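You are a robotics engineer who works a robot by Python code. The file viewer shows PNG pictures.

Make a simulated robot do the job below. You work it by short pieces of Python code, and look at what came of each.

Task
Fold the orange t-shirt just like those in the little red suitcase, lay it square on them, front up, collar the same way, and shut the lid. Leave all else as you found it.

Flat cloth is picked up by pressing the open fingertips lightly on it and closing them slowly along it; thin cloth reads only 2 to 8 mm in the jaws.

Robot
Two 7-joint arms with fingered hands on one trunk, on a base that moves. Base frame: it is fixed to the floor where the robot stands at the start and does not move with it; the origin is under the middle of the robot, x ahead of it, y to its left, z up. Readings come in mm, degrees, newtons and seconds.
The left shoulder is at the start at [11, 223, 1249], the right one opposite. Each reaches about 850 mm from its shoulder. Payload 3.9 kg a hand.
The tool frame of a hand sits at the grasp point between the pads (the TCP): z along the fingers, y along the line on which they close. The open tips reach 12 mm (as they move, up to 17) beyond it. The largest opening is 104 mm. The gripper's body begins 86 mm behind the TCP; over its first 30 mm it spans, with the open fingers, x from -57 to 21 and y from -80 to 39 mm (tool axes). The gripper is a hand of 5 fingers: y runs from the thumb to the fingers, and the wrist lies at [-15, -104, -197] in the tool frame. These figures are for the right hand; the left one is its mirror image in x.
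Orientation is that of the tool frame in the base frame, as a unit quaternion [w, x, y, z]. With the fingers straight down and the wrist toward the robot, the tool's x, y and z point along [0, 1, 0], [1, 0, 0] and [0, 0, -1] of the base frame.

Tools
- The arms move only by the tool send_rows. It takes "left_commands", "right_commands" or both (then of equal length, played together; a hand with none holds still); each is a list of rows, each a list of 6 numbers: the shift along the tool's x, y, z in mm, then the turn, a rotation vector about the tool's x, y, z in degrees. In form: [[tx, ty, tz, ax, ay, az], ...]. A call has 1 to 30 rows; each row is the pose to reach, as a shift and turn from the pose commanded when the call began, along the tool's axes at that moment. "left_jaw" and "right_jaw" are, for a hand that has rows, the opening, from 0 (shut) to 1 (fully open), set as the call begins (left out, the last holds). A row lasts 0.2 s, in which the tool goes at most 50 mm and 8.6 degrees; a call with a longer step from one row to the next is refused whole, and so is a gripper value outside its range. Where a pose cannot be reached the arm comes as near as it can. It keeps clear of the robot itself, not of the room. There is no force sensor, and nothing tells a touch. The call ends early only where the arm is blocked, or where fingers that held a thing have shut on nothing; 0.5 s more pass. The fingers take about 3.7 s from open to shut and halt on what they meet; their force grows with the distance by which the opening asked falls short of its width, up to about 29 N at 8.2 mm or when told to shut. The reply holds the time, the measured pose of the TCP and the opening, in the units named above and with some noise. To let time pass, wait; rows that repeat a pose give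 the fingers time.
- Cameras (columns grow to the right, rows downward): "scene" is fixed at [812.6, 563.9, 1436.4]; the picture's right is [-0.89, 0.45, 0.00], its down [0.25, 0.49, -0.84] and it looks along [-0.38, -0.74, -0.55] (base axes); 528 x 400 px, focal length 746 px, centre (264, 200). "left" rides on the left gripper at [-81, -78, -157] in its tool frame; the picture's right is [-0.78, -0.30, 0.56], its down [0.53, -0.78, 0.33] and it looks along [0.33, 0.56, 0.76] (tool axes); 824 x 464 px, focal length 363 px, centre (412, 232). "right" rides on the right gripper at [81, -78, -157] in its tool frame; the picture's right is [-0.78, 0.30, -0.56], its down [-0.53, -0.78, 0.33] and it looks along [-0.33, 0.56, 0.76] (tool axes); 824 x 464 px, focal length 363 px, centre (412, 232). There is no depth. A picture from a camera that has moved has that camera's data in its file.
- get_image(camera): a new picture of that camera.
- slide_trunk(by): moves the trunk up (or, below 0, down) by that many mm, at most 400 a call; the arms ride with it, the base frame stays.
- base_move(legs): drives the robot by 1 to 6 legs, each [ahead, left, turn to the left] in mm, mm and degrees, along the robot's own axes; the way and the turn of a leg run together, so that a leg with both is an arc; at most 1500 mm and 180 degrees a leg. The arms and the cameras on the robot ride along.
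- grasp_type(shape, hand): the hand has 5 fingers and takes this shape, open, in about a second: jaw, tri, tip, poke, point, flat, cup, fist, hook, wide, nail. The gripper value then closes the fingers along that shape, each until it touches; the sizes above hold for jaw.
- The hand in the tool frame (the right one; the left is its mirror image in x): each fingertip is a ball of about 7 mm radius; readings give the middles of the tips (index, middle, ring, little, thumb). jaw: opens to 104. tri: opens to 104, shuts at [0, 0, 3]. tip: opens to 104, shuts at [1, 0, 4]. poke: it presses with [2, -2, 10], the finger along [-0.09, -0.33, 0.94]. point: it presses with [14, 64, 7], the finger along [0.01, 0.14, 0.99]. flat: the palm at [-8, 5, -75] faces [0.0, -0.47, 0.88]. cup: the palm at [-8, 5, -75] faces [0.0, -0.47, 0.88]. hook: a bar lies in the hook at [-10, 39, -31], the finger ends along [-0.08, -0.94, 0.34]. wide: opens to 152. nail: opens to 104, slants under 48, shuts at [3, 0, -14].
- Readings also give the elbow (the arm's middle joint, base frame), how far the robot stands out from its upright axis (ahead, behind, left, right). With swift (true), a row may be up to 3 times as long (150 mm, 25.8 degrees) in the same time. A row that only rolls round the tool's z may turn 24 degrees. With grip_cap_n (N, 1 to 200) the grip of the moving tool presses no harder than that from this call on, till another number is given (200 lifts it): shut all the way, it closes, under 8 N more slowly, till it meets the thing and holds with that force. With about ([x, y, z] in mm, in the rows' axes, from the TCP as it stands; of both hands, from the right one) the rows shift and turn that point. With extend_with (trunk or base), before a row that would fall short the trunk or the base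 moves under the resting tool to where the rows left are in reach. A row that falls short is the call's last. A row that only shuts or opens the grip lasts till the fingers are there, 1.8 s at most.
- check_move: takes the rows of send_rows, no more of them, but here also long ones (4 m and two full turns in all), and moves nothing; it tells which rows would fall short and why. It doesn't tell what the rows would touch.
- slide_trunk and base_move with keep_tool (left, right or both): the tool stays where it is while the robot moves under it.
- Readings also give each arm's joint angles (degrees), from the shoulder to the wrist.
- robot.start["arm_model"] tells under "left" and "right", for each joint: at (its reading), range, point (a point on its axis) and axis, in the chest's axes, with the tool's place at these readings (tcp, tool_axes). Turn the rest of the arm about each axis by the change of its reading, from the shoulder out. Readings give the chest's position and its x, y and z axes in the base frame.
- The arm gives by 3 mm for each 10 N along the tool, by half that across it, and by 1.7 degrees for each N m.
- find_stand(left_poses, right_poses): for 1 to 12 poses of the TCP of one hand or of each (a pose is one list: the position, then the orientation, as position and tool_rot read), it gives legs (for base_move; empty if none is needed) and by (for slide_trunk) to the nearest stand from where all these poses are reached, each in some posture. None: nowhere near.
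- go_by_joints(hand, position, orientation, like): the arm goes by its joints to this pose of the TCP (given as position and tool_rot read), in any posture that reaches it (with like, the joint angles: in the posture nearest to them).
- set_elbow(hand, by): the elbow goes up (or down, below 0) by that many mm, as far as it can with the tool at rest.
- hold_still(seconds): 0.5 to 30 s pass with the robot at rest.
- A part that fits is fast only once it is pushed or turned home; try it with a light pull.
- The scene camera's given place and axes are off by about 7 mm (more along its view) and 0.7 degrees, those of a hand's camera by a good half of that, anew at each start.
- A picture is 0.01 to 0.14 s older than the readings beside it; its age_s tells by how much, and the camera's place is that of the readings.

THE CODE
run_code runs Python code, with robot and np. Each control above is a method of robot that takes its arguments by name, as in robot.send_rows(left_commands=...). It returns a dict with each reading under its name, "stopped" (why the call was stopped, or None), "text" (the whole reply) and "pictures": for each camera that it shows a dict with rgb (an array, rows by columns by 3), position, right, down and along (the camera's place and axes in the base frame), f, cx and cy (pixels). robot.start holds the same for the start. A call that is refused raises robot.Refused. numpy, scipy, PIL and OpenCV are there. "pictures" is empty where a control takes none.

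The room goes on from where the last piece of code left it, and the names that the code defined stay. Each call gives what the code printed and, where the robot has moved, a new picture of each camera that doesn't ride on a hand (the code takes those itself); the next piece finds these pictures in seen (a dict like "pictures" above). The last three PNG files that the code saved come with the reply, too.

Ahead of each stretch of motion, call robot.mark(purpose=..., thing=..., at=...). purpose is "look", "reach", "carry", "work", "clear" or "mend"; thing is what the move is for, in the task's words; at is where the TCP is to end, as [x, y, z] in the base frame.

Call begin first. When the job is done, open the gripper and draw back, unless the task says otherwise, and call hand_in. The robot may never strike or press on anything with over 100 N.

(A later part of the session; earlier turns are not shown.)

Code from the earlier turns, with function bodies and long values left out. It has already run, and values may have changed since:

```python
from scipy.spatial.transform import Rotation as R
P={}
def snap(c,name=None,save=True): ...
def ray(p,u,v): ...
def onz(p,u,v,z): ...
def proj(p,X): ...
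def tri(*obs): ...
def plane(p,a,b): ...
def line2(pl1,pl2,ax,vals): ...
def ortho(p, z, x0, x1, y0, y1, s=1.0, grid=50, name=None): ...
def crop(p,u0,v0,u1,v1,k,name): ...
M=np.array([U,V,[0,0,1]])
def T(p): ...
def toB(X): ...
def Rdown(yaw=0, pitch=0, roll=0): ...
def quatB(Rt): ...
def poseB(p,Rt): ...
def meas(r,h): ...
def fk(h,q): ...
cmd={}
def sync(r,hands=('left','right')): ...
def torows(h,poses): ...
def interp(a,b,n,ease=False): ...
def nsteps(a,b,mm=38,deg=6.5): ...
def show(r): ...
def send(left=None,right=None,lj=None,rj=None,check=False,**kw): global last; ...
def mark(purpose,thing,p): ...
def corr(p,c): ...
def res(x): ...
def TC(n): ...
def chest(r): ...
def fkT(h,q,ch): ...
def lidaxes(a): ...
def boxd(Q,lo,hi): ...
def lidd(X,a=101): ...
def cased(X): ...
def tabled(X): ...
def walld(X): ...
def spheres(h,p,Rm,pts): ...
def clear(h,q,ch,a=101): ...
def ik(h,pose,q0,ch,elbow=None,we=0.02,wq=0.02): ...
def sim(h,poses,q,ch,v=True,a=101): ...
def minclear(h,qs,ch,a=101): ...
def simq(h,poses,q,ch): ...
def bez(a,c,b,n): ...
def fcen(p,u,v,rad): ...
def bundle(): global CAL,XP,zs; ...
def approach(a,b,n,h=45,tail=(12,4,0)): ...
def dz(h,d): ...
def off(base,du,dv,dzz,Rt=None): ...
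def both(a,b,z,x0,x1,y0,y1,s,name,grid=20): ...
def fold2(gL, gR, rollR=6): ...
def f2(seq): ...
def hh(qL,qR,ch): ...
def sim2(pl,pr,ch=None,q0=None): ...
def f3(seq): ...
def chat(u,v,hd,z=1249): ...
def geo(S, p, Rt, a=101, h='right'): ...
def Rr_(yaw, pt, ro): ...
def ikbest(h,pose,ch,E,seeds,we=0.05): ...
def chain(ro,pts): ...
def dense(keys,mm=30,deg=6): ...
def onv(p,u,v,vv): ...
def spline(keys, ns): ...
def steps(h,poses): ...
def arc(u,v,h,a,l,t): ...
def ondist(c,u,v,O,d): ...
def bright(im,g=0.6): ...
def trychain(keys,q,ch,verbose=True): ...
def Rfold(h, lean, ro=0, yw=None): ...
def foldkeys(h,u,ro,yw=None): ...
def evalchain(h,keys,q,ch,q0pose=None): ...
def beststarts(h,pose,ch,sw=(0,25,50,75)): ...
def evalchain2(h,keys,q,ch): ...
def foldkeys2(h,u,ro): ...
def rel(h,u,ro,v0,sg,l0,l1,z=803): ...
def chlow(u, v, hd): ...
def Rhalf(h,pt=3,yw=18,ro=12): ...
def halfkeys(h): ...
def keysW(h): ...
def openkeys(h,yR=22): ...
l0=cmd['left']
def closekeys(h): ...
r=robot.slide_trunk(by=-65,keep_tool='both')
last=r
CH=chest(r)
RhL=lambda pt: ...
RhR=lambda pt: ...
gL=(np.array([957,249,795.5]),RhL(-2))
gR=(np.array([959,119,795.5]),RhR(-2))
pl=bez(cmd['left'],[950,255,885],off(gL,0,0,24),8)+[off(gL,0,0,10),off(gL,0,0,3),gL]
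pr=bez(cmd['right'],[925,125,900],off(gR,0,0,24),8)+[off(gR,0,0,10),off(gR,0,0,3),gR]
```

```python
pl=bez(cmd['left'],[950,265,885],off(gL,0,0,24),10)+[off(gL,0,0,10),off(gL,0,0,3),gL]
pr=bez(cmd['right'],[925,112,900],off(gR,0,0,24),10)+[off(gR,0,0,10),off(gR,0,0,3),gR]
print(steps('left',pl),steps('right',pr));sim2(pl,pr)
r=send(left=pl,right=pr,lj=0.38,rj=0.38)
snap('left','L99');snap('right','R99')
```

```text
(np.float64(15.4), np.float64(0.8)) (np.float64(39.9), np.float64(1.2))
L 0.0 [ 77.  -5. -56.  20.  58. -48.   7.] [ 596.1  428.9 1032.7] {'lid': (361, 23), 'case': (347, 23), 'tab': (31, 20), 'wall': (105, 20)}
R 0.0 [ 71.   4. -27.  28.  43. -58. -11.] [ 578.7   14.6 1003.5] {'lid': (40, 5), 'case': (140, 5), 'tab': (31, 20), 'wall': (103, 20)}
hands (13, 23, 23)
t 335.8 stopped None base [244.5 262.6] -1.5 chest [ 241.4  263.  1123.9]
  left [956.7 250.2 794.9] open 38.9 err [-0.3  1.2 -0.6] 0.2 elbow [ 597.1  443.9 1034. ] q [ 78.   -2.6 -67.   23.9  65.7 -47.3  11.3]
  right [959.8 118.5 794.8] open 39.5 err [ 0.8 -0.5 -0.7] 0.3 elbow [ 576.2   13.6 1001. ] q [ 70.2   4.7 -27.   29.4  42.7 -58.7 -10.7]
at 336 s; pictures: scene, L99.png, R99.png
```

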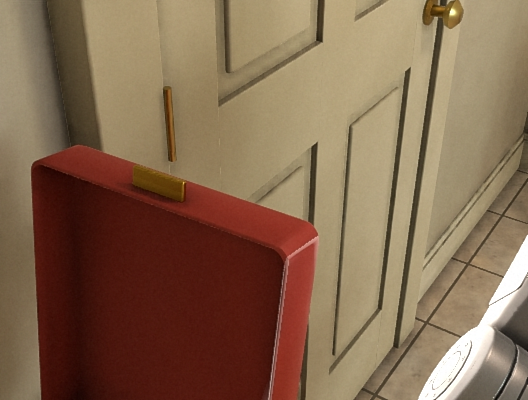

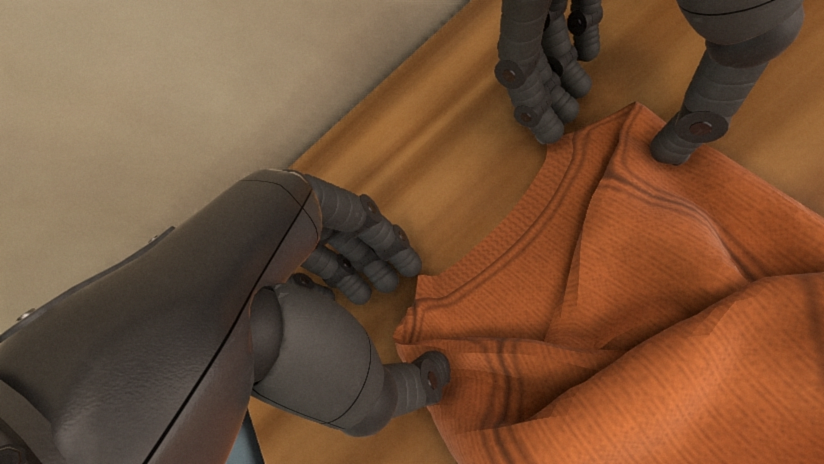

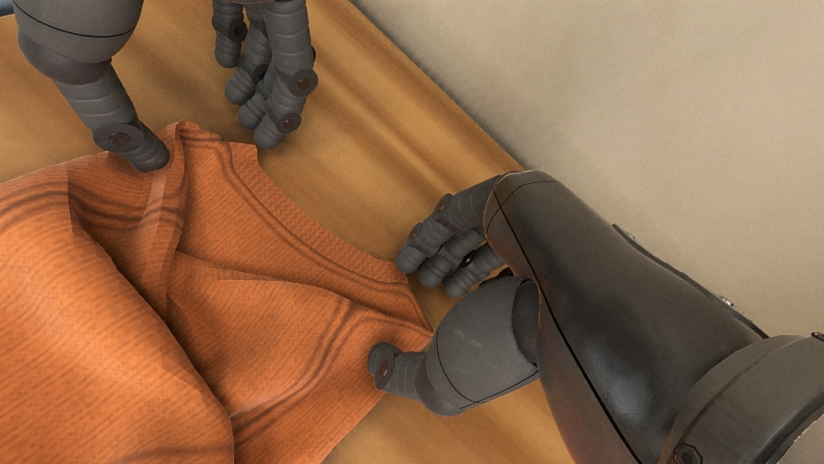

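```python
g1L=off(gL,0,-2,-2.8);g1R=off(gR,0,2,-2.8)
r=send(left=[g1L],right=[g1R])
mark('work','orange t-shirt',[758,267,815])
g2L=off(g1L,-15,2,0);g2R=off(g1R,-15,-2,0)
r=send(left=interp(g1L,g2L,6)+[g2L],right=interp(g1R,g2R,6)+[g2R],lj=0,rj=0,grip_cap_n=18)
print('\n'.join(l for l in last['text'].split('\n') if 'fingertips' in l))
snap('left','L100');snap('right','R100')
```

```text
t 336.3 stopped None base [244.6 262.5] -1.5 chest [ 240.5  262.9 1124. ]
  left [957.2 249.6 794.1] open 39.2 err [0.2 2.6 1.4] 0.3 elbow [ 597.6  438.9 1035. ] q [ 78.2  -3.5 -66.7  22.   66.1 -46.8  10.1]
  right [959.5 119.3 794.1] open 39.8 err [ 0.5 -1.7  1.4] 0.4 elbow [ 576.2   13.6 1001. ] q [ 70.1   4.6 -27.   29.3  42.5 -58.3 -10.6]
t 338.2 stopped None base [244.5 262.5] -1.5 chest [ 240.7  263.1 1122.9]
  left [942.3 250.8 795.1] open 0.0 err [0.3 1.8 2.4] 0.4 elbow [ 599.5  477.3 1028. ] q [ 77.6   3.5 -74.6  36.5  66.5 -47.6  20.9]
  right [944.6 118.1 794.8] open 0.0 err [ 0.6 -0.9  2.1] 0.3 elbow [563.4  -2.1 975. ] q [ 65.3   7.5 -27.4  40.7  41.2 -62.4  -6.1]
left_fingertips: [[-6.8, 4.8, 4.9], [10.9, 6.4, 5.2], [28.4, 1.6, -0.6], [43.1, 2.5, -11.8], [-0.1, -11.2, 4.2]]
right_fingertips: [[6.1, 5.1, 5.6], [-10.9, 5.9, 4.7], [-28.9, 0.3, 0.0], [-43.3, 7.0, -11.8], [-0.1, -9.7, 3.6]]
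at 340 s; pictures: scene, L100.png, R100.png
```

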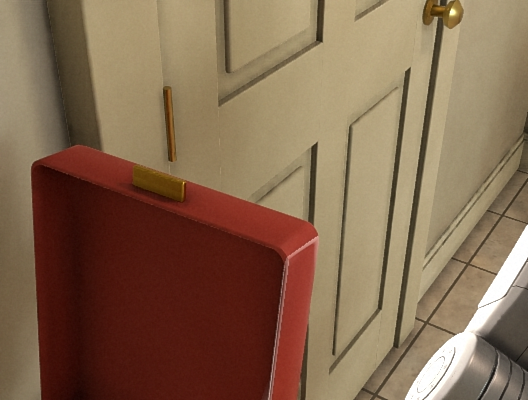

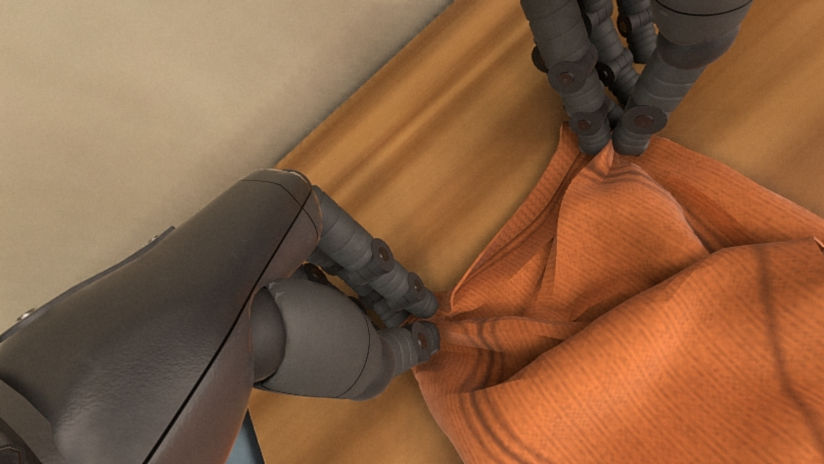

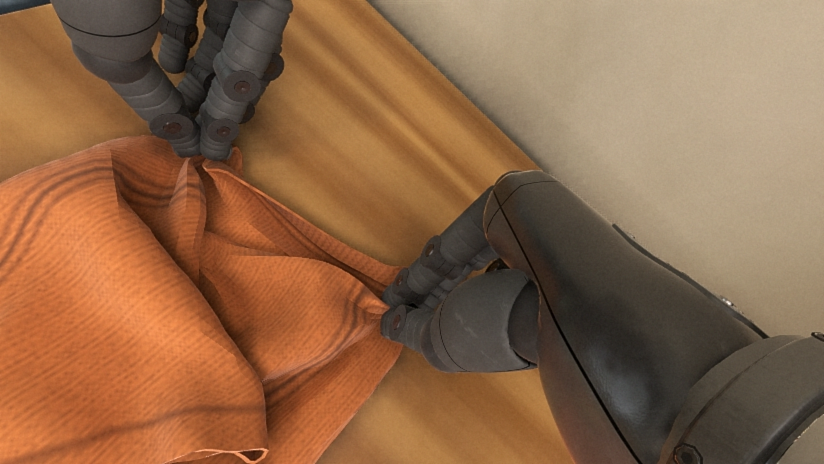

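```python
CH=chest(last)
kl=[g2L,(np.array([952,253,835.]),RhL(3)),(np.array([985,260,905.]),RhL(18)),(np.array([1028,268,966.]),RhL(33))]
kr=[g2R,(np.array([954,120,835.]),RhR(3)),(np.array([986,127,905.]),RhR(18)),(np.array([1028,134,966.]),RhR(33))]
pl=spline(kl,[3,5,5]);pr=spline(kr,[3,5,5]);print(steps('left',pl),steps('right',pr));sim2(pl,pr)
r=send(left=pl[:7],right=pr[:7])
snap('left','L101');snap('right','R101')
```

```text
(np.float64(15.8), np.float64(3.3)) (np.float64(15.7), np.float64(3.3))
L 0.0 [ 85.  12. -75.  51.  37. -32.  40.] [ 606.2  522.6 1067.5] {'lid': (376, 23), 'case': (349, 21), 'tab': (44, 20), 'wall': (60, 20)}
R 0.0 [ 68.   8. -26.  53.  35. -43.  -7.] [570.1  -8.2 989.2] {'lid': (58, 5), 'case': (159, 5), 'tab': (44, 20), 'wall': (60, 20)}
hands (15, 23, 23)
t 346.4 stopped None base [244.5 262.5] -1.5 chest [ 241.9  263.1 1122.8]
  left [976.2 260.4 890.8] open 0.0 err [-0.9  1.9 -0.8] 0.4 elbow [ 602.4  525.5 1051. ] q [ 81.6  11.9 -74.7  54.   51.4 -44.   34.2]
  right [977.2 125.1 891.3] open 0.0 err [-1.1 -0.3 -0.3] 0.4 elbow [558.7 -17.9 971. ] q [ 64.4  10.2 -26.2  56.8  37.  -58.7  -1.9]
at 347 s; pictures: scene, L101.png, R101.png
```

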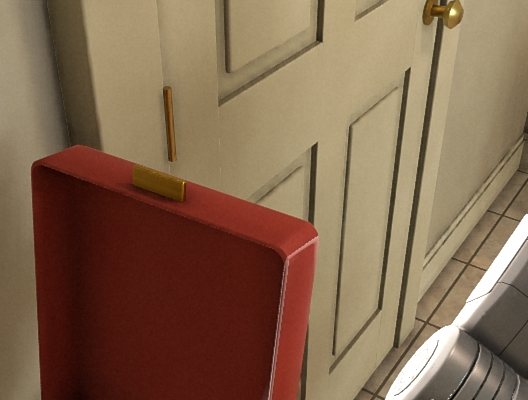

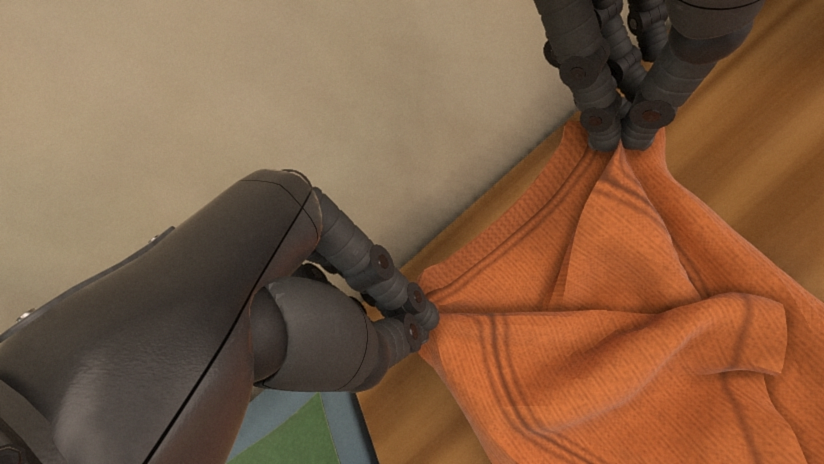

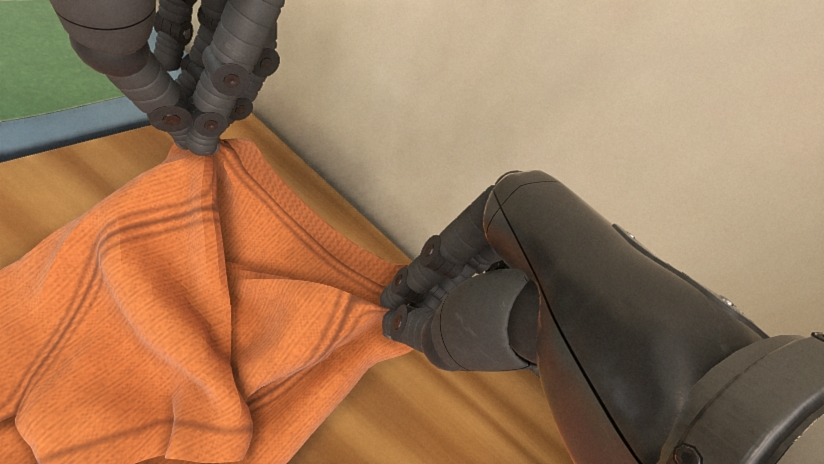

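```python
print('\n'.join(l for l in last['text'].split('\n') if 'fingertips' in l))
crop(P['R101'],130,80,290,220,5,'c101a');crop(P['L101'],540,80,700,220,5,'c101b');crop(P['L101'],360,240,520,400,5,'c101c')
```

```text
left_fingertips: [[-6.3, -4.6, 0.6], [10.9, 6.0, 5.2], [27.6, -0.5, -0.2], [43.1, 2.5, -11.8], [2.8, -5.8, 2.7]]
right_fingertips: [[5.3, 2.4, 3.9], [-12.5, 3.1, 4.9], [-28.7, 0.5, 0.0], [-42.6, 2.6, -12.0], [-1.0, -7.8, 4.1]]
at 347 s; pictures: c101a.png, c101b.png, c101c.png
```

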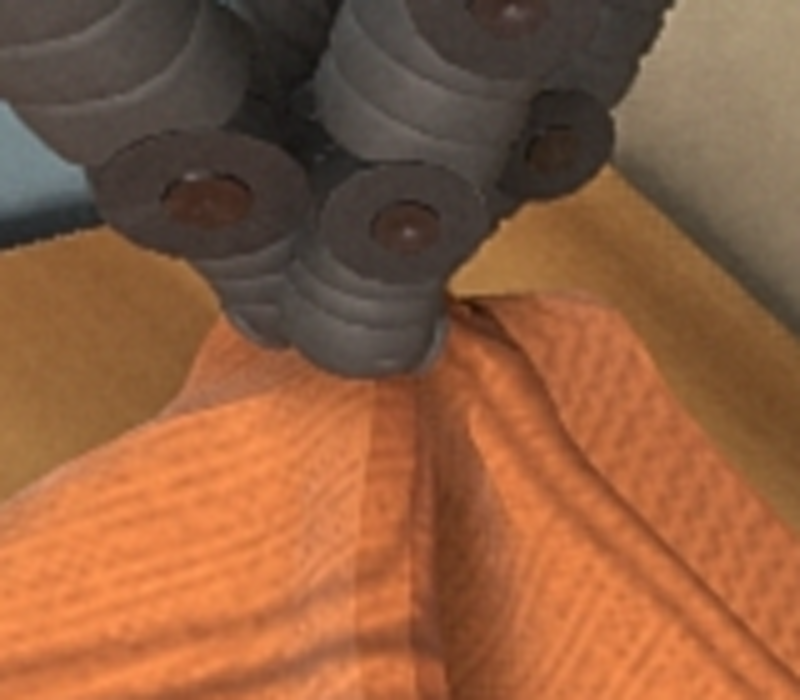

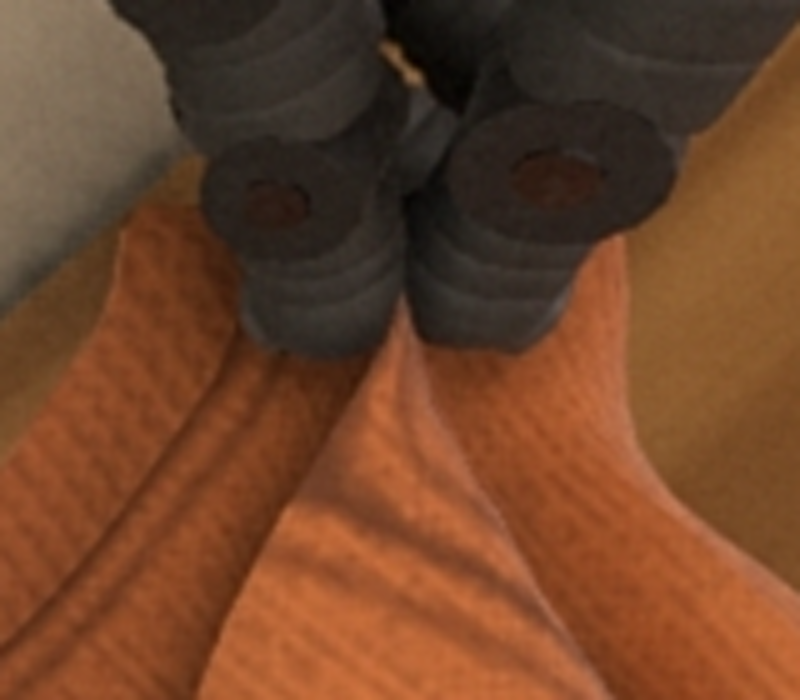

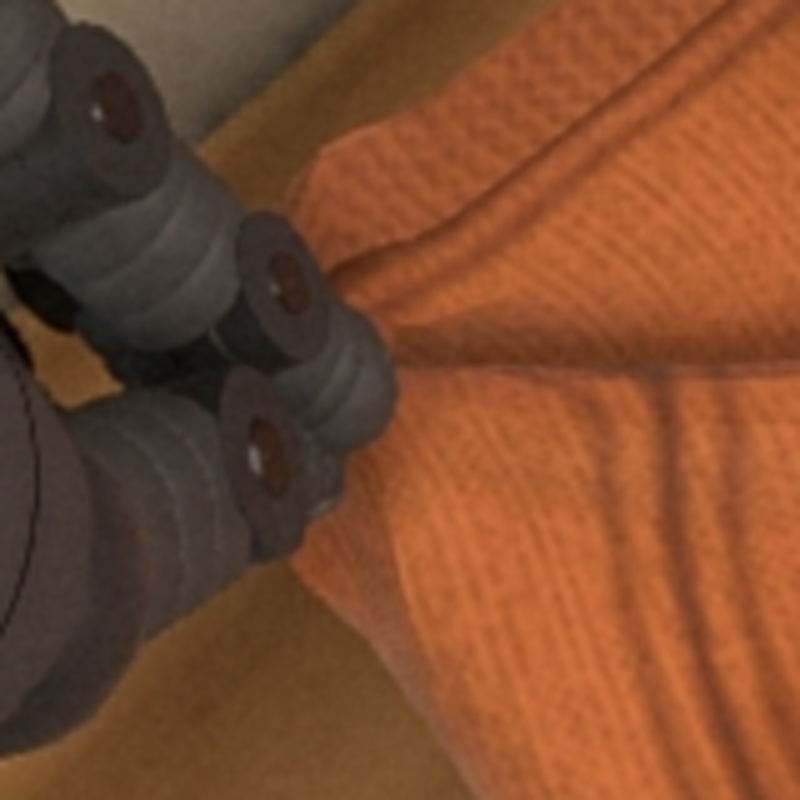

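```python
kl=[pl[-1],(np.array([985,268,968.]),RhL(27)),(np.array([905,268,925.]),RhL(16)),(np.array([825,268,872.]),RhL(6))]
kr=[pr[-1],(np.array([985,134,968.]),RhR(27)),(np.array([905,134,925.]),RhR(16)),(np.array([825,134,872.]),RhR(6))]
pl2=pl[7:]+spline(kl,[3,5,5]);pr2=pr[7:]+spline(kr,[3,5,5]);print(steps('left',pl2),steps('right',pr2))
r=send(left=pl2,right=pr2)
snap('left','L102');snap('right','R102')
both('L102','R102',788,680,1020,40,380,1.8,'o102',grid=20)
```

```text
(np.float64(19.8), np.float64(3.3)) (np.float64(19.8), np.float64(3.3))
t 351.5 stopped None base [244.5 262.5] -1.5 chest [ 241.   263.3 1122.4]
  left [824.8 268.6 871.8] open 0.0 err [-0.2  0.6 -0.2] 0.4 elbow [ 573.9  610.9 1030. ] q [ 76.5  27.4 -76.2  93.9  45.2 -62.8  56.5]
  right [823.5 134.4 871.1] open 0.0 err [-1.5  0.4 -0.9] 0.4 elbow [488.4 -68.1 897. ] q [ 46.2  19.6 -26.1  96.8  35.2 -80.8  16.3]
at 352 s; pictures: scene, L102.png, R102.png, o102.png
```

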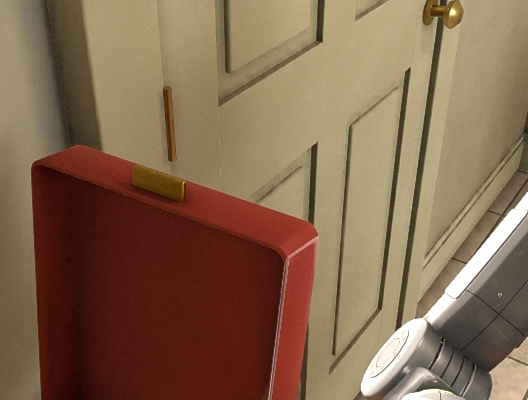

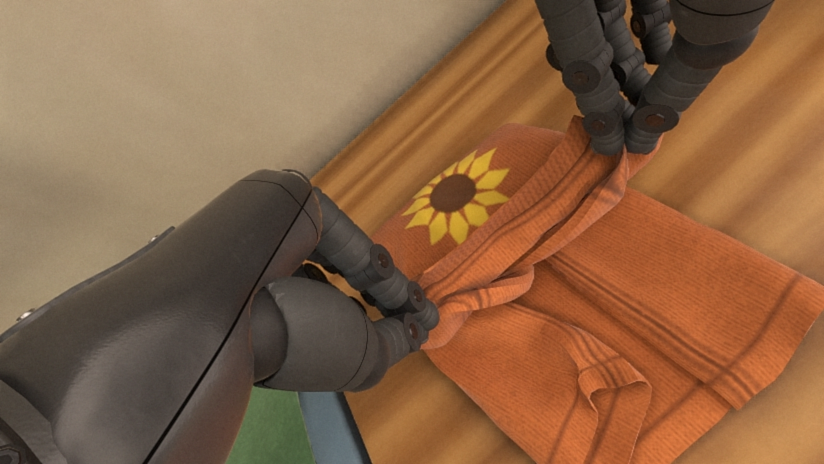

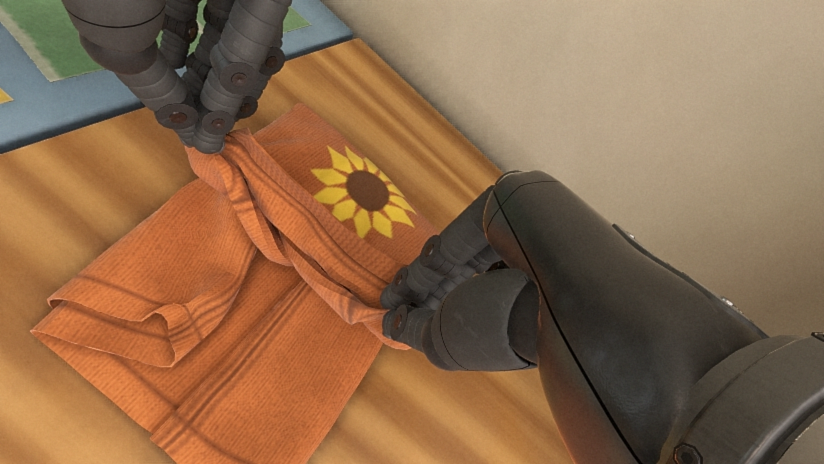

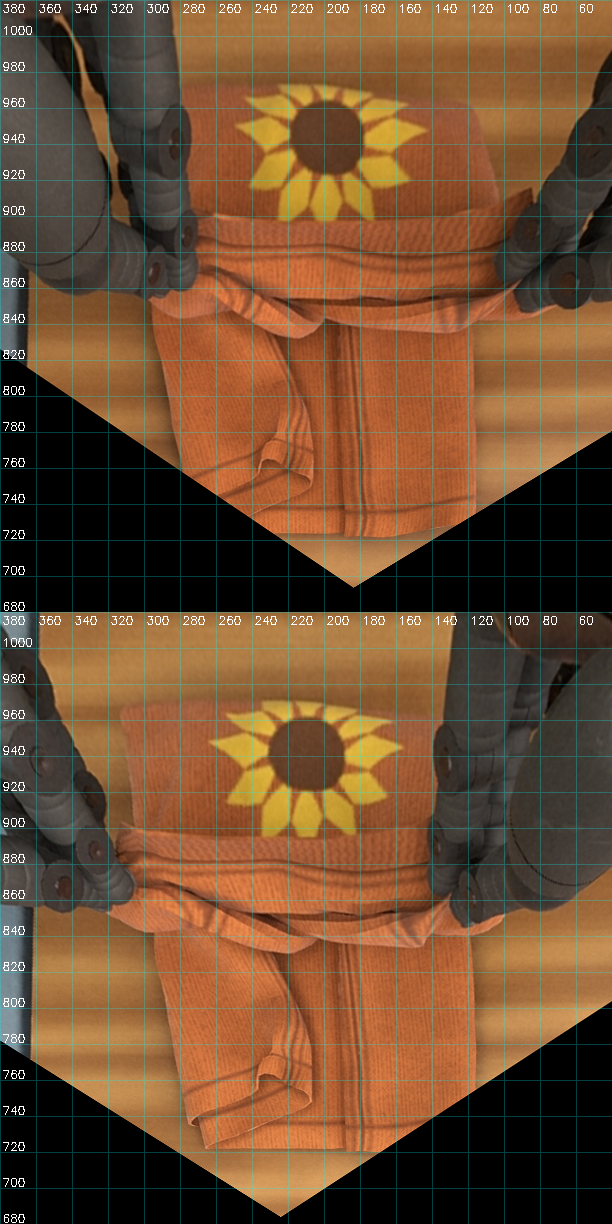

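```python
CH=chest(last)
kl=[cmd['left'],(np.array([770,268,842.]),RhL(14)),(np.array([728,267,813.]),RhL(24))]
kr=[cmd['right'],(np.array([770,133,842.]),RhR(14)),(np.array([728,131,813.]),RhR(24))]
pl=spline(kl,[4,5]);pr=spline(kr,[4,5]);sim2(pl,pr)
mark('work','orange t-shirt',pl[-1][0])
r=send(left=pl,right=pr)
snap('left','L103');snap('right','R103')
both('L103','R103',800,660,1000,40,380,1.8,'o103',grid=20)
```

```text
L 0.0 [ 59.  34. -83. 118.   1. -67.  76.] [519.8 643.  954.9] {'lid': (343, 23), 'case': (372, 23), 'tab': (50, 22), 'wall': (258, 20)}
R 0.0 [ 16.  27. -25. 122.  16. -59.  20.] [ 343.7 -105.2  832.8] {'lid': (73, 8), 'case': (157, 8), 'tab': (48, 5), 'wall': (243, 5)}
hands (18, 23, 23)
t 353.9 stopped None base [244.5 262.5] -1.5 chest [ 239.1  263.2 1123.9]
  left [727.7 267.1 813.4] open 0.0 err [-0.3  0.1  0.4] 0.3 elbow [521.9 642.8 959. ] q [ 59.7  33.5 -84.  117.8   1.2 -67.6  77.7]
  right [726.5 130.7 812.2] open 0.0 err [-1.5 -0.3 -0.8] 0.5 elbow [ 340.4 -106.1  835. ] q [ 15.6  27.4 -24.9 121.8  16.4 -58.5  20.3]
at 354 s; pictures: scene, L103.png, R103.png, o103.png
```

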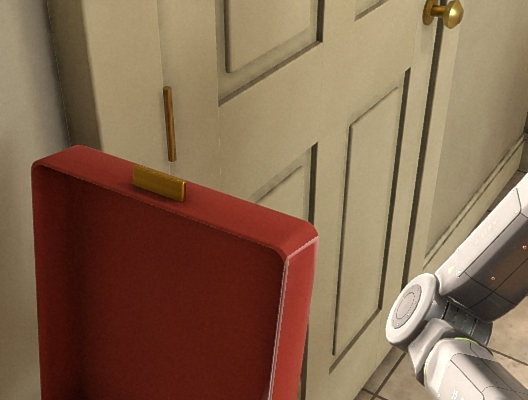

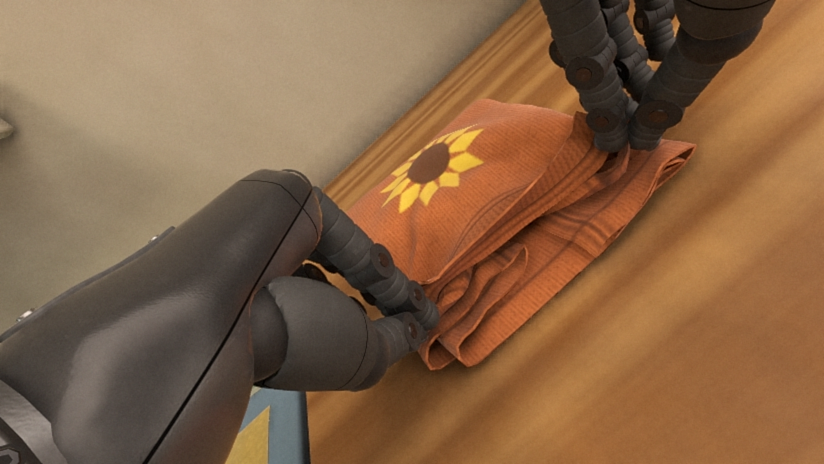

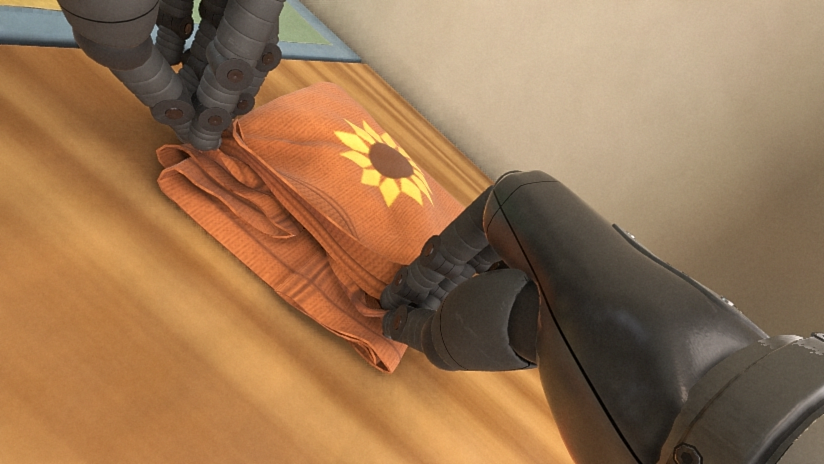

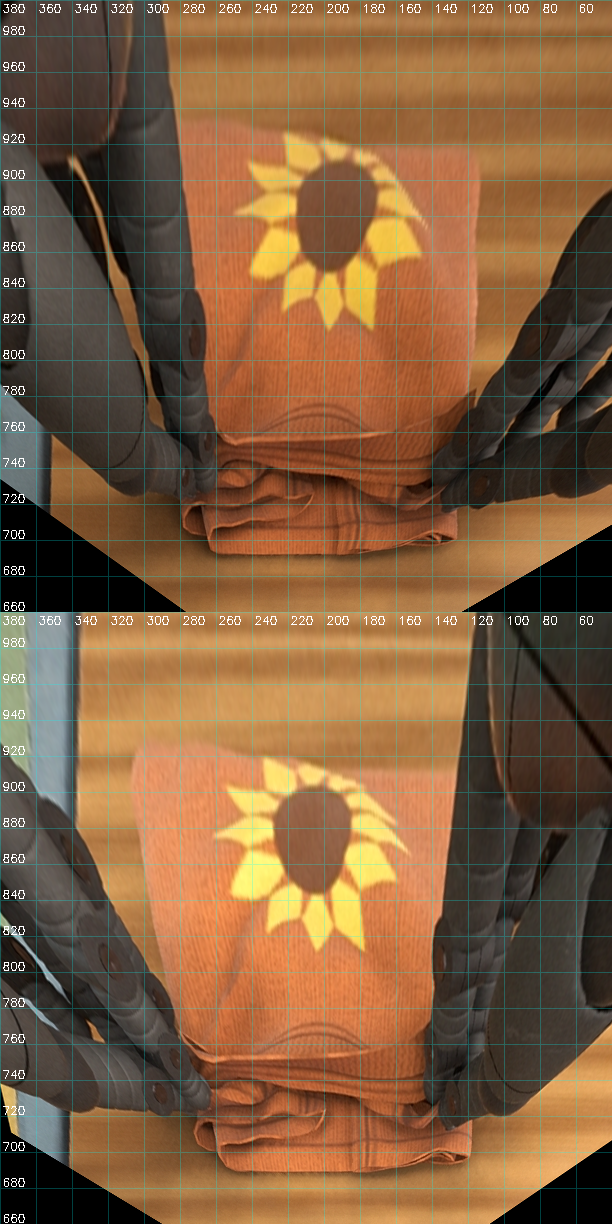

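```python
L=TC('L103');Rc=TC('R103')
print('flower',tri((L,429,163),(Rc,390,160)))
print('top petal',tri((L,401,212),(Rc,339,154)), tri((L,427,205),(Rc,361,183)),tri((L,455,186),(Rc,389,206)))
print('hem L corner',tri((L,468,367),(Rc,158,183)),'hem R',tri((L,695,146),(Rc,392,373)))
print('collar L',tri((L,422,285),(Rc,234,119)))
print('fold L',[onz(Rc,330,83,z).round() for z in (800,815,830)],'fold R',[onz(L,480,99,z).round() for z in (800,815,830)])
crop(P['L103'],330,70,720,390,2,'c103L');crop(P['R103'],140,60,480,390,2,'c103R')
```

```text
flower (array([835.2, 200.6, 818.9]), [array([0.7, 0.7]), array([ 0.7, -0.8])])
top petal (array([845.7, 238.9, 793.8]), [array([6.4, 4.9]), array([ 4. , -6.7])]) (array([886.2, 217.5, 762.7]), [array([4.1, 3.4]), array([ 2.9, -4.3])]) (array([904.4, 183.7, 750.8]), [array([1.4, 1.4]), array([ 1.2, -1.5])])
hem L corner (array([708.7, 266.5, 780.8]), [array([1.4, 1.8]), array([ 1.8, -1.3])]) hem R (array([713.9, 112.7, 782.9]), [array([1.6, 1.1]), array([ 1.1, -1.3])])
collar L (array([724.4, 254.9, 827.2]), [array([-2. , -2.5]), array([-2.3,  2. ])])
fold L [array([916., 304., 800.]), array([878., 288., 815.]), array([839., 272., 830.])] fold R [array([910., 115., 800.]), array([872., 130., 815.]), array([833., 144., 830.])]
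at 354 s; pictures: c103L.png, c103R.png
```

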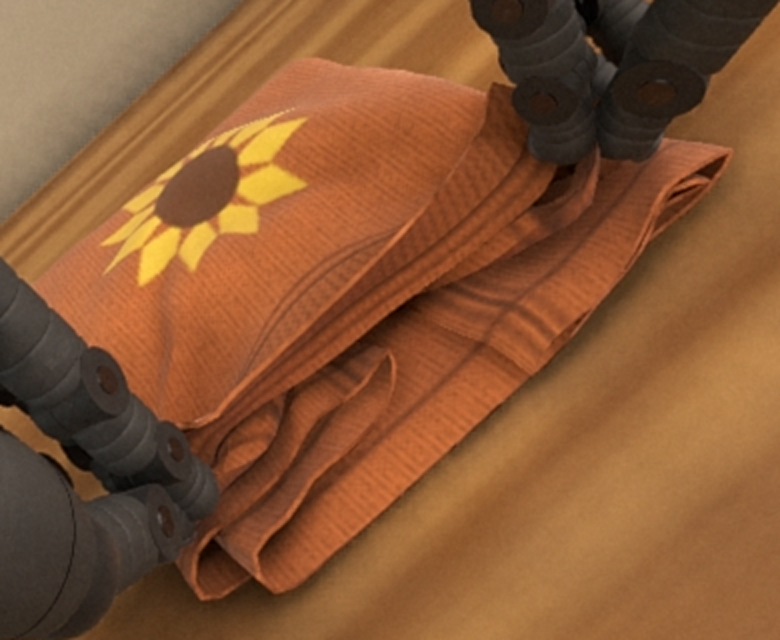

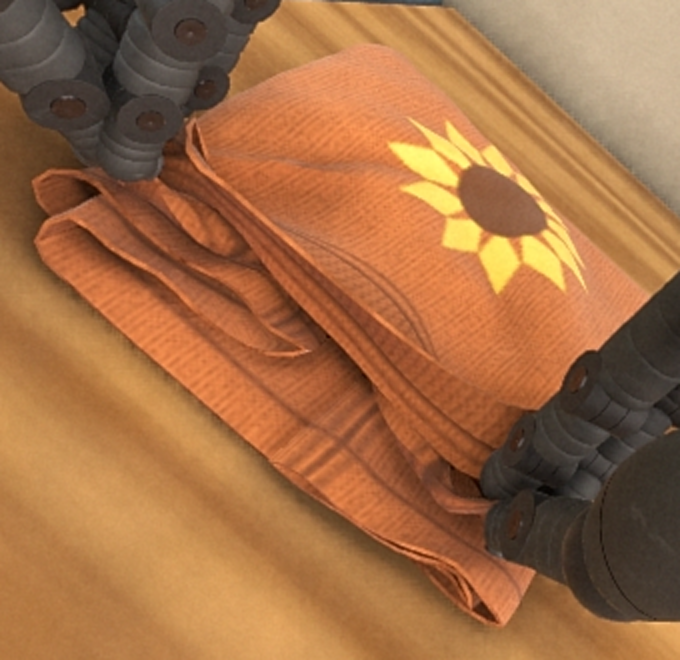

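```python
CH=chest(last)
l0,r0=cmd['left'],cmd['right']
pl=interp(l0,off(l0,-8,0,-2),2);pr=interp(r0,off(r0,-8,0,-2),2)
r=send(left=pl,right=pr)
l0,r0=cmd['left'],cmd['right']
pl=interp(l0,off(l0,-16,3,4),4);pr=interp(r0,off(r0,-16,-3,4),4)
pl+=[off(pl[-1],-12,2,5),off(pl[-1],-28,5,16)];pr+=[off(pr[-1],-12,-2,5),off(pr[-1],-28,-5,16)]
pl+=bez(pl[-1],[650,290,900],(np.array([725,320,925.]),Rdown(-50,0,0)),8)
pr+=bez(pr[-1],[650,110,880],(np.array([680,85,905.]),Rdown(20,3,0)),8)
print(steps('left',pl),steps('right',pr));sim2(pl,pr)
mark('clear','orange t-shirt',pl[-1][0])
r=send(left=pl,right=pr,lj=0.25,rj=0.25)
snap('left','L104');snap('right','R104')
both('L104','R104',800,640,980,40,380,1.8,'o104',grid=20)
```

```text
t 355.4 stopped None base [244.5 262.5] -1.5 chest [ 238.9  263.3 1123.9]
  left [719.8 266.3 811.5] open 0.0 err [-0.2 -0.7  0.5] 0.3 elbow [519.7 643.  956. ] q [ 58.9  33.5 -84.2 118.9   0.2 -68.7  77.9]
  right [719.1 131.  809.9] open 0.0 err [-0.9 -0.  -1.1] 0.5 elbow [ 334.1 -107.   834. ] q [ 14.2  27.7 -24.8 122.9  15.7 -58.4  20.6]
(np.float64(19.9), np.float64(4.8)) (np.float64(19.6), np.float64(2.5))
L 0.0 [ 84.  42. -77. 110.  72. -63.  21.] [ 541.9  681.4 1080.3] {'lid': (346, 23), 'case': (375, 21), 'tab': (49, 22), 'wall': (331, 20)}
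R 0.0 [ 36.  32. -21. 129.  39. -99.  23.] [ 429.1 -132.7  889.5] {'lid': (80, 9), 'case': (193, 15), 'tab': (49, 22), 'wall': (214, 5)}
hands (21, 23, 23)
t 359.3 stopped None base [244.5 262.5] -1.5 chest [ 239.8  263.4 1123.3]
  left [725.1 320.4 923.6] open 25.8 err [ 0.1  0.4 -1.4] 0.6 elbow [ 542.4  685.3 1087. ] q [ 86.5  42.4 -79.4 110.8  73.1 -61.6  22.1]
  right [679.4  85.  904.2] open 27.2 err [-0.6  0.  -0.8] 0.3 elbow [ 429.1 -132.9  890. ] q [ 36.   32.1 -20.8 129.6  39.5 -99.5  22.9]
at 359 s; pictures: scene, L104.png, R104.png, o104.png
```

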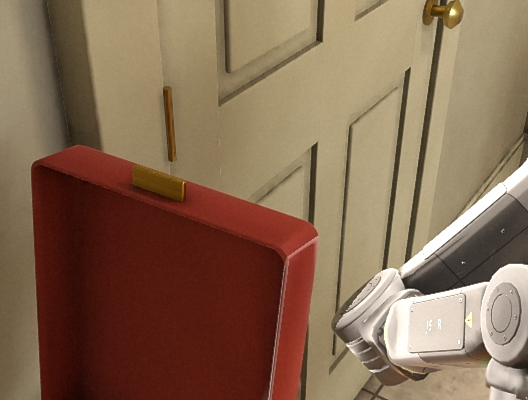

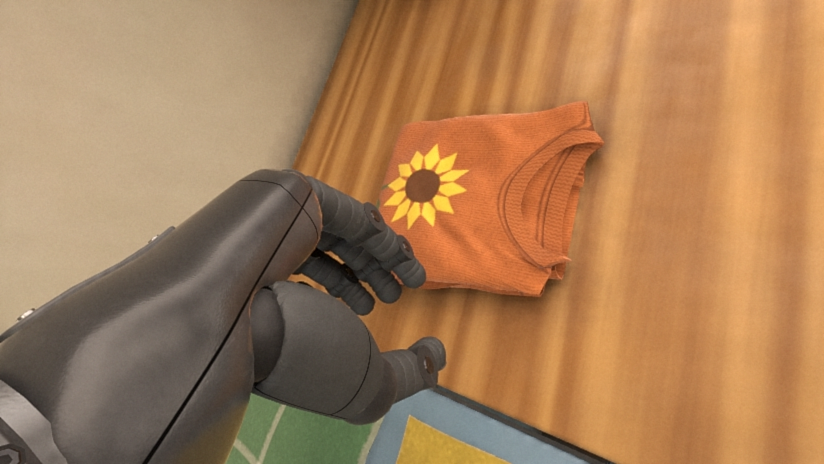

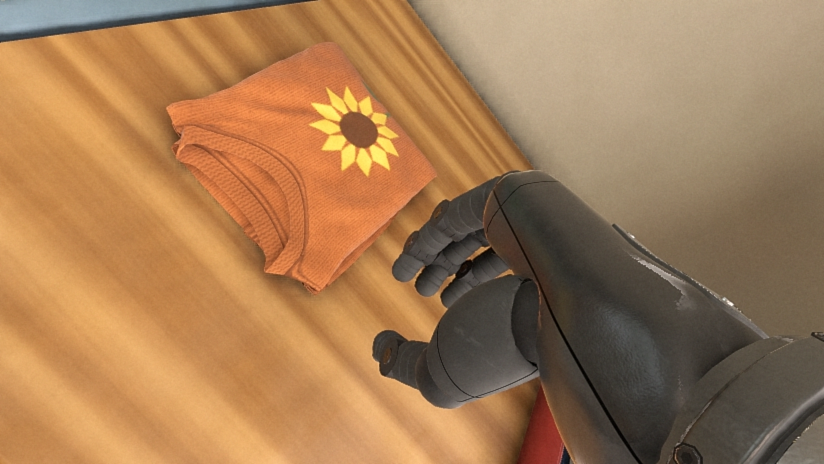

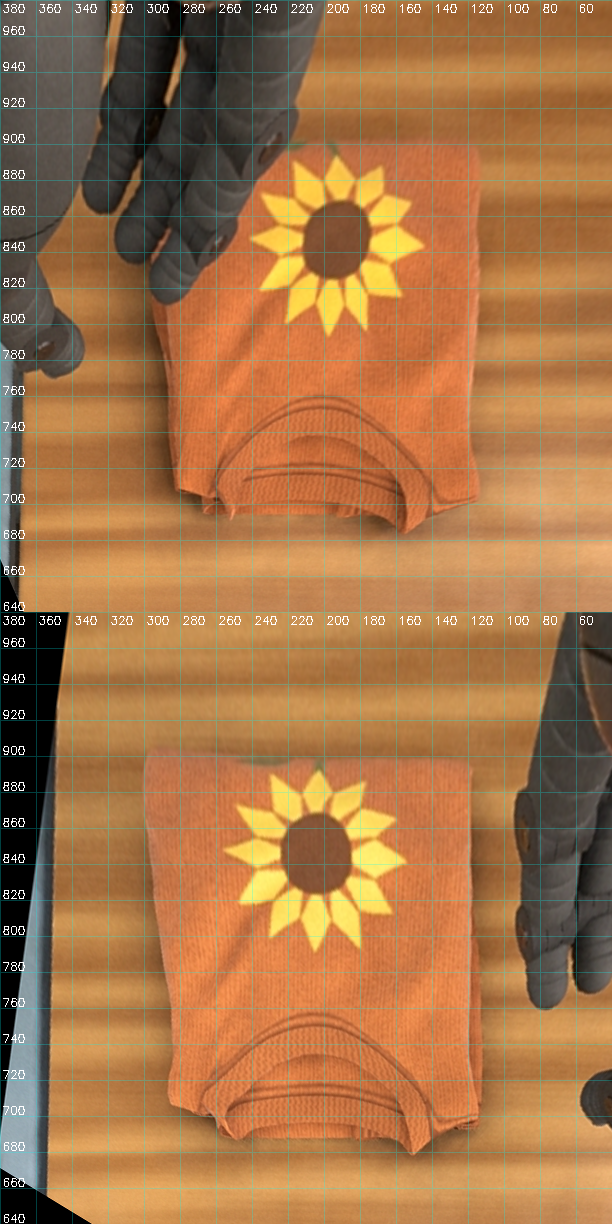

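```python
CH=chest(last)
def chT(u,v,hd,z):
    # chest pose for a trunk height z (from measured values)
    zs=[1123,1134,1189,1250];fw=[-4.5,-7.5,-21.5,-27];tl=[4.8,4.3,1.8,0.3]
    Rz=R.from_euler('z',hd,degrees=True).as_matrix()
    return np.array([u,v,z])+Rz@np.array([np.interp(z,zs,fw),1,0]),Rz@R.from_euler('y',np.interp(z,zs,tl),degrees=True).as_matrix()
print(CH[0],chT(244.5,262.5,-1.5,1123)[0],np.degrees(np.arccos(CH[1][2,2])))
def carrykeys(pe=15):
    ks=[((792,127,870),-90,-4),((792,127,800),-90,-8),((792,139,801),-90,-18),((835,-10,825),-84,-10),((846,-85,890),-87,0),((846,-160,895),-88,3),((846,-250,875),-88,pe*.6),((846,-327,833),-88,pe),((846,-345,835),-88,pe),((846,-335,900),-88,pe)]
    return [(np.array(p,float),Rdown(y,pt,0)) for p,y,pt in ks]
for st in [(295,37,-49.5,1123),(295,37,-49.5,1190),(290,60,-45,1123),(300,60,-45,1160),(310,60,-42,1123),(300,90,-50,1123)]:
    ch=chT(*st);ks=carrykeys();print(st,'leg',round(np.hypot(545-st[0],325-st[1])),'Rshoulder',fkT('right',last['right_joint angles'],ch)[2][1])
    for s,q,er in beststarts('left',ks[0],ch,(50,80)):
        print('  ',s,q.round().astype(int).tolist(),fkT('left',q,ch)[2][3],evalchain2('left',ks,q,ch))
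```

```text
[ 239.8  263.4 1123.3] [ 240.   263.6 1123. ] 4.930290288424395
(295, 37, -49.5, 1123) leg 381 Rshoulder [ 147.  -133.5 1120.2]
   50 [-25, 45, 54, 124, 86, -97, -38] [607.4 388.5 923.1] ('e0', [39, 42, 93, 20, 78, 18, 129], (68, 23), 36, (35, 21))
   80 [-60, 58, 67, 124, 98, -69, -39] [ 613.8  449.5 1047.5] ('e24', [0, 0, 80, 20, 21, 46, 57], (63, 23), 38, (35, 21))
(295, 37, -49.5, 1190) leg 381 Rshoulder [ 135.9 -120.6 1189.2]
   50 [-25, 40, 44, 119, 77, -91, -45] [579.2 385.8 966.3] ('e0', [41, 35, 103, 25, 87, 24, 123], (68, 23), 36, (35, 21))
   80 [128, 123, -133, 119, 90, -64, -42] [ 610.4  448.  1082. ] ('e0', [41, 24, 0, 25, 44, 51, 130], (68, 23), 36, (35, 21))
(290, 60, -45, 1123) leg 368 Rshoulder [ 155.8 -121.6 1120.2]
   50 [-12, 50, 38, 122, 83, -94, -33] [624.5 408.2 925.2] ('e0', [51, 34, 109, 22, 81, 21, 134], (68, 23), 36, (35, 21))
   80 [-48, 69, 53, 122, 96, -67, -33] [ 637.4  467.3 1048.1] ('e73', [0, 0, 92, 22, 0, 48, 118], (53, 23), 80, (35, 21))
(300, 60, -45, 1160) leg 361 Rshoulder [ 159.  -114.8 1158.3]
   50 [-15, 46, 34, 121, 78, -91, -37] [611.  410.  946.2] ('e0', [50, 31, 113, 23, 86, 23, 131], (68, 23), 36, (35, 21))
   80 [-43, 67, 41, 121, 90, -64, -34] [ 638.4  469.3 1066. ] ('e106', [0, 0, 101, 23, 0, 51, 119], (54, 23), 103, (35, 21))
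(310, 60, -42, 1123) leg 354 Rshoulder [ 185.5 -128.4 1120.2]
   50 [-9, 51, 33, 125, 82, -94, -31] [635.6 416.3 922.5] ('e0', [54, 30, 114, 19, 82, 20, 137], (68, 23), 36, (35, 21))
   80 [-42, 71, 47, 125, 94, -67, -30] [ 650.9  475.9 1047.2] ('e91', [0, 0, 93, 19, 0, 48, 116], (56, 23), 98, (35, 21))
(300, 90, -50, 1123) leg 339 Rshoulder [ 150.5  -79.2 1120.2]
   50 [-18, 48, 44, 127, 82, -94, -29] [642.1 420.4 920.9] ('e0', [46, 36, 103, 17, 82, 21, 138], (68, 23), 36, (35, 21))
   80 [-54, 64, 59, 127, 93, -66, -28] [ 658.8  480.4 1046.7] ('e60', [0, 0, 88, 17, 0, 49, 121], (57, 23), 69, (35, 21))
at 359 s; pictures: none, as the robot has not moved
```

```python
CH=chest(last)
b0=M[:2,:2]@np.array(last['robot x, y, heading'][:2]);h0=last['robot x, y, heading'][2]-30.6
def legto(u,v,hd):
    t=hd-h0;th=np.radians(t);k=np.sinc(th/2/np.pi);a=np.radians(h0)+th/2;d=(np.array([u,v])-b0)/k
    return [d[0]*np.cos(a)+d[1]*np.sin(a),-d[0]*np.sin(a)+d[1]*np.cos(a),t]
D=(305,72,-45);leg=legto(*D);print(np.round(leg,1));path=arc(b0[0],b0[1],h0,*leg)
print('leg dist',min(np.hypot(545-p[0],325-p[1]) for p in path),'door',min(p[1]+415 for p in path))
for park in [(np.array([590,62,850.]),Rdown(10,-8,0)),(np.array([580,75,845.]),Rdown(20,-8,0))]:
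    pr=interp(cmd['right'],park,6,True);qs,e=simq('right',pr,last['right_joint angles'],CH);qR=qs[-1];print('park',round(e),qR.round(),fkT('right',qR,CH)[2][3])
    for p in path[::2]:
        ch=chT(p[0],p[1],p[2],1123);print('   ',p.round(),fkT('right',qR,ch)[0],clear('right',qR,ch))
aL=(np.array([790,165,885.]),Rdown(-80,2,0))
pl=interp(cmd['left'],aL,6,True);qs,e=simq('left',pl,last['left_joint angles'],CH);q=qs[-1];print('left',round(e),q.round())
for p in path[::2]:
    ch=chT(p[0],p[1],p[2],1123);q,e=ik('left',aL,q,ch);print('   ',round(e),q.round(),fkT('left',q,ch)[2][3],hh(q,qR,ch))
print(evalchain2('left',[aL]+carrykeys(18),q,ch))
for s,q2,er in beststarts('left',aL,ch,(35,50,65)):print(s,q2.round(),fkT('left',q2,ch)[2][3],evalchain2('left',[aL]+carrykeys(18),q2,ch))
```

```text
[ 134.  -154.8  -43.5]
leg dist 290.5666084005171 door 487.0
park 0 [  23.   36.  -21.  140.   35. -108.   34.] [ 369.6 -150.1  870.1]
    [244. 263.  -2.] [590.9  62.3 850.5] {'lid': (120, 11), 'case': (163, 20), 'tab': (86, 21), 'wall': (199, 5)}
    [268. 229. -10.] [580.2 -21.3 850.5] {'lid': (55, 18), 'case': (97, 20), 'tab': (86, 21), 'wall': (151, 5)}
    [286. 192. -19.] [ 556.9 -102.3  850.5] {'lid': (12, 18), 'case': (94, 21), 'tab': (86, 21), 'wall': (110, 5)}
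    [298. 153. -28.] [ 521.6 -178.8  850.5] {'lid': (43, 19), 'case': (122, 21), 'tab': (86, 21), 'wall': (76, 5)}
    [305. 113. -36.] [ 475.1 -249.2  850.5] {'lid': (92, 19), 'case': (169, 21), 'tab': (86, 21), 'wall': (51, 5)}
    [305.  72. -45.] [ 418.5 -311.7  850.5] {'lid': (142, 23), 'case': (228, 21), 'tab': (105, 21), 'wall': (32, 20)}
park 0 [  22.   37.  -22.  141.   39. -104.   28.] [ 364.5 -155.4  872.2]
    [244. 263.  -2.] [580.9  75.3 845.5] {'lid': (123, 11), 'case': (182, 20), 'tab': (81, 21), 'wall': (193, 5)}
    [268. 229. -10.] [572.2  -6.9 845.5] {'lid': (73, 16), 'case': (111, 20), 'tab': (81, 21), 'wall': (146, 5)}
    [286. 192. -19.] [551.2 -86.9 845.5] {'lid': (13, 18), 'case': (92, 20), 'tab': (81, 21), 'wall': (106, 5)}
    [298. 153. -28.] [ 518.3 -162.8  845.5] {'lid': (46, 19), 'case': (122, 21), 'tab': (81, 21), 'wall': (73, 5)}
    [305. 113. -36.] [ 474.3 -232.8  845.5] {'lid': (92, 19), 'case': (167, 21), 'tab': (81, 21), 'wall': (49, 5)}
    [305.  72. -45.] [ 420.2 -295.4  845.5] {'lid': (148, 19), 'case': (222, 21), 'tab': (99, 21), 'wall': (34, 5)}
left 0 [ 83.  11. -77.  68.  92. -60. -27.]
    0 [ 82.  11. -77.  68.  92. -60. -27.] [ 603.8  518.9 1056.3] (153, 21, 18)
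    0 [ 80.  31. -76.  89.  88. -58. -17.] [ 644.9  544.5 1053.1] (194, 21, 19)
    0 [ 77.  52. -75. 105.  87. -56. -11.] [ 668.   556.1 1060.8] (252, 23, 23)
    0 [ 74.  73. -74. 118.  90. -51. -11.] [ 670.3  557.5 1086. ] (318, 23, 23)
    0 [ 73.  96. -78. 126.  98. -43. -19.] [ 649.3  543.1 1129.9] (336, 0, 0)
    0 [ 78. 118. -89. 129. 111. -40. -37.] [ 607.3  508.1 1161. ] (336, 0, 0)
('e0', [87, 29, 55, 15, 53, 61, 135], (66, 23), 33, (29, 21))
35 [ -11.   37.   52.  129.   80. -103.  -31.] [594.3 393.1 873.8] ('e0', [55, 30, 95, 15, 84, 12, 134], (66, 23), 33, (27, 5))
50 [-24.  45.  53. 129.  86. -90. -29.] [588.5 445.8 921.6] ('e0', [42, 35, 94, 15, 78, 25, 139], (66, 23), 33, (29, 21))
65 [-41.  52.  58. 129.  91. -76. -29.] [587.5 485.1 981.2] ('e79', [0, 0, 89, 15, 0, 39, 118], (55, 23), 77, (29, 21))
at 359 s; pictures: none, as the robot has not moved
```

```python
def legfrom(p0,p1):
    t=p1[2]-p0[2];th=np.radians(t);k=np.sinc(th/2/np.pi);a=np.radians(p0[2])+th/2;d=(np.array(p1[:2])-np.array(p0[:2]))/k
    return [float(d[0]*np.cos(a)+d[1]*np.sin(a)),float(-d[0]*np.sin(a)+d[1]*np.cos(a)),float(t)]
S0=(b0[0],b0[1],h0);S1=(238,160,-26);D=(305,78,-45)
legs=[legfrom(S0,S1),legfrom(S1,D)];print(np.round(legs,1))
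path=np.vstack([arc(*S0,*legs[0]),arc(*S1,*legs[1])])
print('leg dist',min(np.hypot(545-p[0],325-p[1]) for p in path))
for park in [(np.array([595,125,850.]),Rdown(20,-8,0)),(np.array([600,110,850.]),Rdown(10,-6,0))]:
    pr=interp(cmd['right'],park,6,True);qs,e=simq('right',pr,last['right_joint angles'],CH);qR=qs[-1];print('park',round(e),qR.round(),fkT('right',qR,CH)[2][3])
    q,_=ik('left',aL,last['left_joint angles'],CH);o=[]
    for p in path[::2]:
        ch=chT(p[0],p[1],p[2],1123);q,e=ik('left',aL,q,ch);c=clear('right',qR,ch);o.append((c['lid'][0],c['wall'][0],round(e),hh(q,qR,ch)[0]))
    print(o,q.round(),fkT('right',qR,ch)[0]);print(evalchain2('left',[aL]+carrykeys(18),q,ch))
```

```text
[[  18.2 -101.9  -24.5]
 [ 102.6  -28.   -19. ]]
leg dist 306.95515091500323
park 0 [  30.   28.  -31.  137.   33. -110.   32.] [ 409.  -111.8  862.8]
[(134, 237, 0, 119), (124, 204, 0, 144), (105, 173, 0, 174), (63, 145, 0, 210), (42, 121, 0, 249), (65, 99, 0, 291), (63, 93, 0, 301), (67, 80, 0, 305), (74, 68, 0, 305), (84, 56, 0, 305), (95, 46, 0, 305)] [ 67. 112. -79. 127. 110. -37. -33.] [ 471.3 -248.8  850.5]
('e0', [92, 35, 66, 17, 54, 57, 139], (66, 23), 33, (29, 21))
park 0 [  28.   29.  -30.  139.   27. -111.   38.] [ 398.9 -113.1  858.4]
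[(139, 236, 0, 114), (129, 203, 0, 137), (87, 173, 0, 169), (47, 147, 0, 207), (45, 123, 0, 248), (65, 102, 0, 291), (67, 96, 0, 301), (74, 84, 0, 314), (82, 72, 0, 314), (92, 62, 0, 314), (104, 52, 0, 314)] [ 67. 112. -79. 127. 110. -37. -33.] [ 465.1 -263.3  850.6]
('e0', [92, 35, 66, 17, 54, 57, 139], (66, 23), 33, (29, 21))
at 359 s; pictures: none, as the robot has not moved
```

```python
pl=interp(cmd['left'],aL,8,True);pr=interp(cmd['right'],park,8,True)
print(steps('left',pl),steps('right',pr));sim2(pl,pr)
mark('reach','orange t-shirt',[792,127,800])
r=send(left=pl,right=pr,lj=0.36)
snap('left','L105');snap('right','R105')
qR=np.array(r['right_joint angles'])
print([ (clear('right',qR,chT(p[0],p[1],p[2],1123))['lid'][0],clear('right',qR,chT(p[0],p[1],p[2],1123))['wall'][0]) for p in path[::2]])
both('L105','R105',800,640,960,60,340,2,'o105',grid=20)
```

```text
(np.float64(26.7), np.float64(4.6)) (np.float64(15.5), np.float64(2.1))
L 0.0 [ 83.  11. -77.  68.  92. -60. -27.] [ 603.7  518.8 1056.8] {'lid': (275, 21), 'case': (262, 21), 'tab': (127, 21), 'wall': (273, 20)}
R 0.0 [  28.   29.  -30.  139.   27. -111.   38.] [ 398.9 -113.2  858.5] {'lid': (85, 9), 'case': (198, 5), 'tab': (74, 5), 'wall': (217, 5)}
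hands (98, 23, 23)
t 362.1 stopped None base [244.5 262.5] -1.5 chest [ 240.   262.5 1123.2]
  left [790.7 165.6 884.4] open 37.0 err [ 0.7  0.6 -0.6] 0.4 elbow [ 604.   522.3 1057. ] q [ 82.9  11.4 -77.4  69.   91.5 -59.1 -26.2]
  right [599.2 110.2 849.5] open 27.2 err [-0.8  0.2 -0.5] 0.2 elbow [ 410.8 -144.2  887. ] q [  33.1   35.4  -36.8  139.4   31.8 -106.9   46. ]
[(124, 203), (121, 170), (88, 140), (48, 112), (47, 89), (68, 68), (70, 62), (76, 50), (84, 39), (94, 29), (105, 20)]
at 362 s; pictures: scene, L105.png, R105.png, o105.png
```

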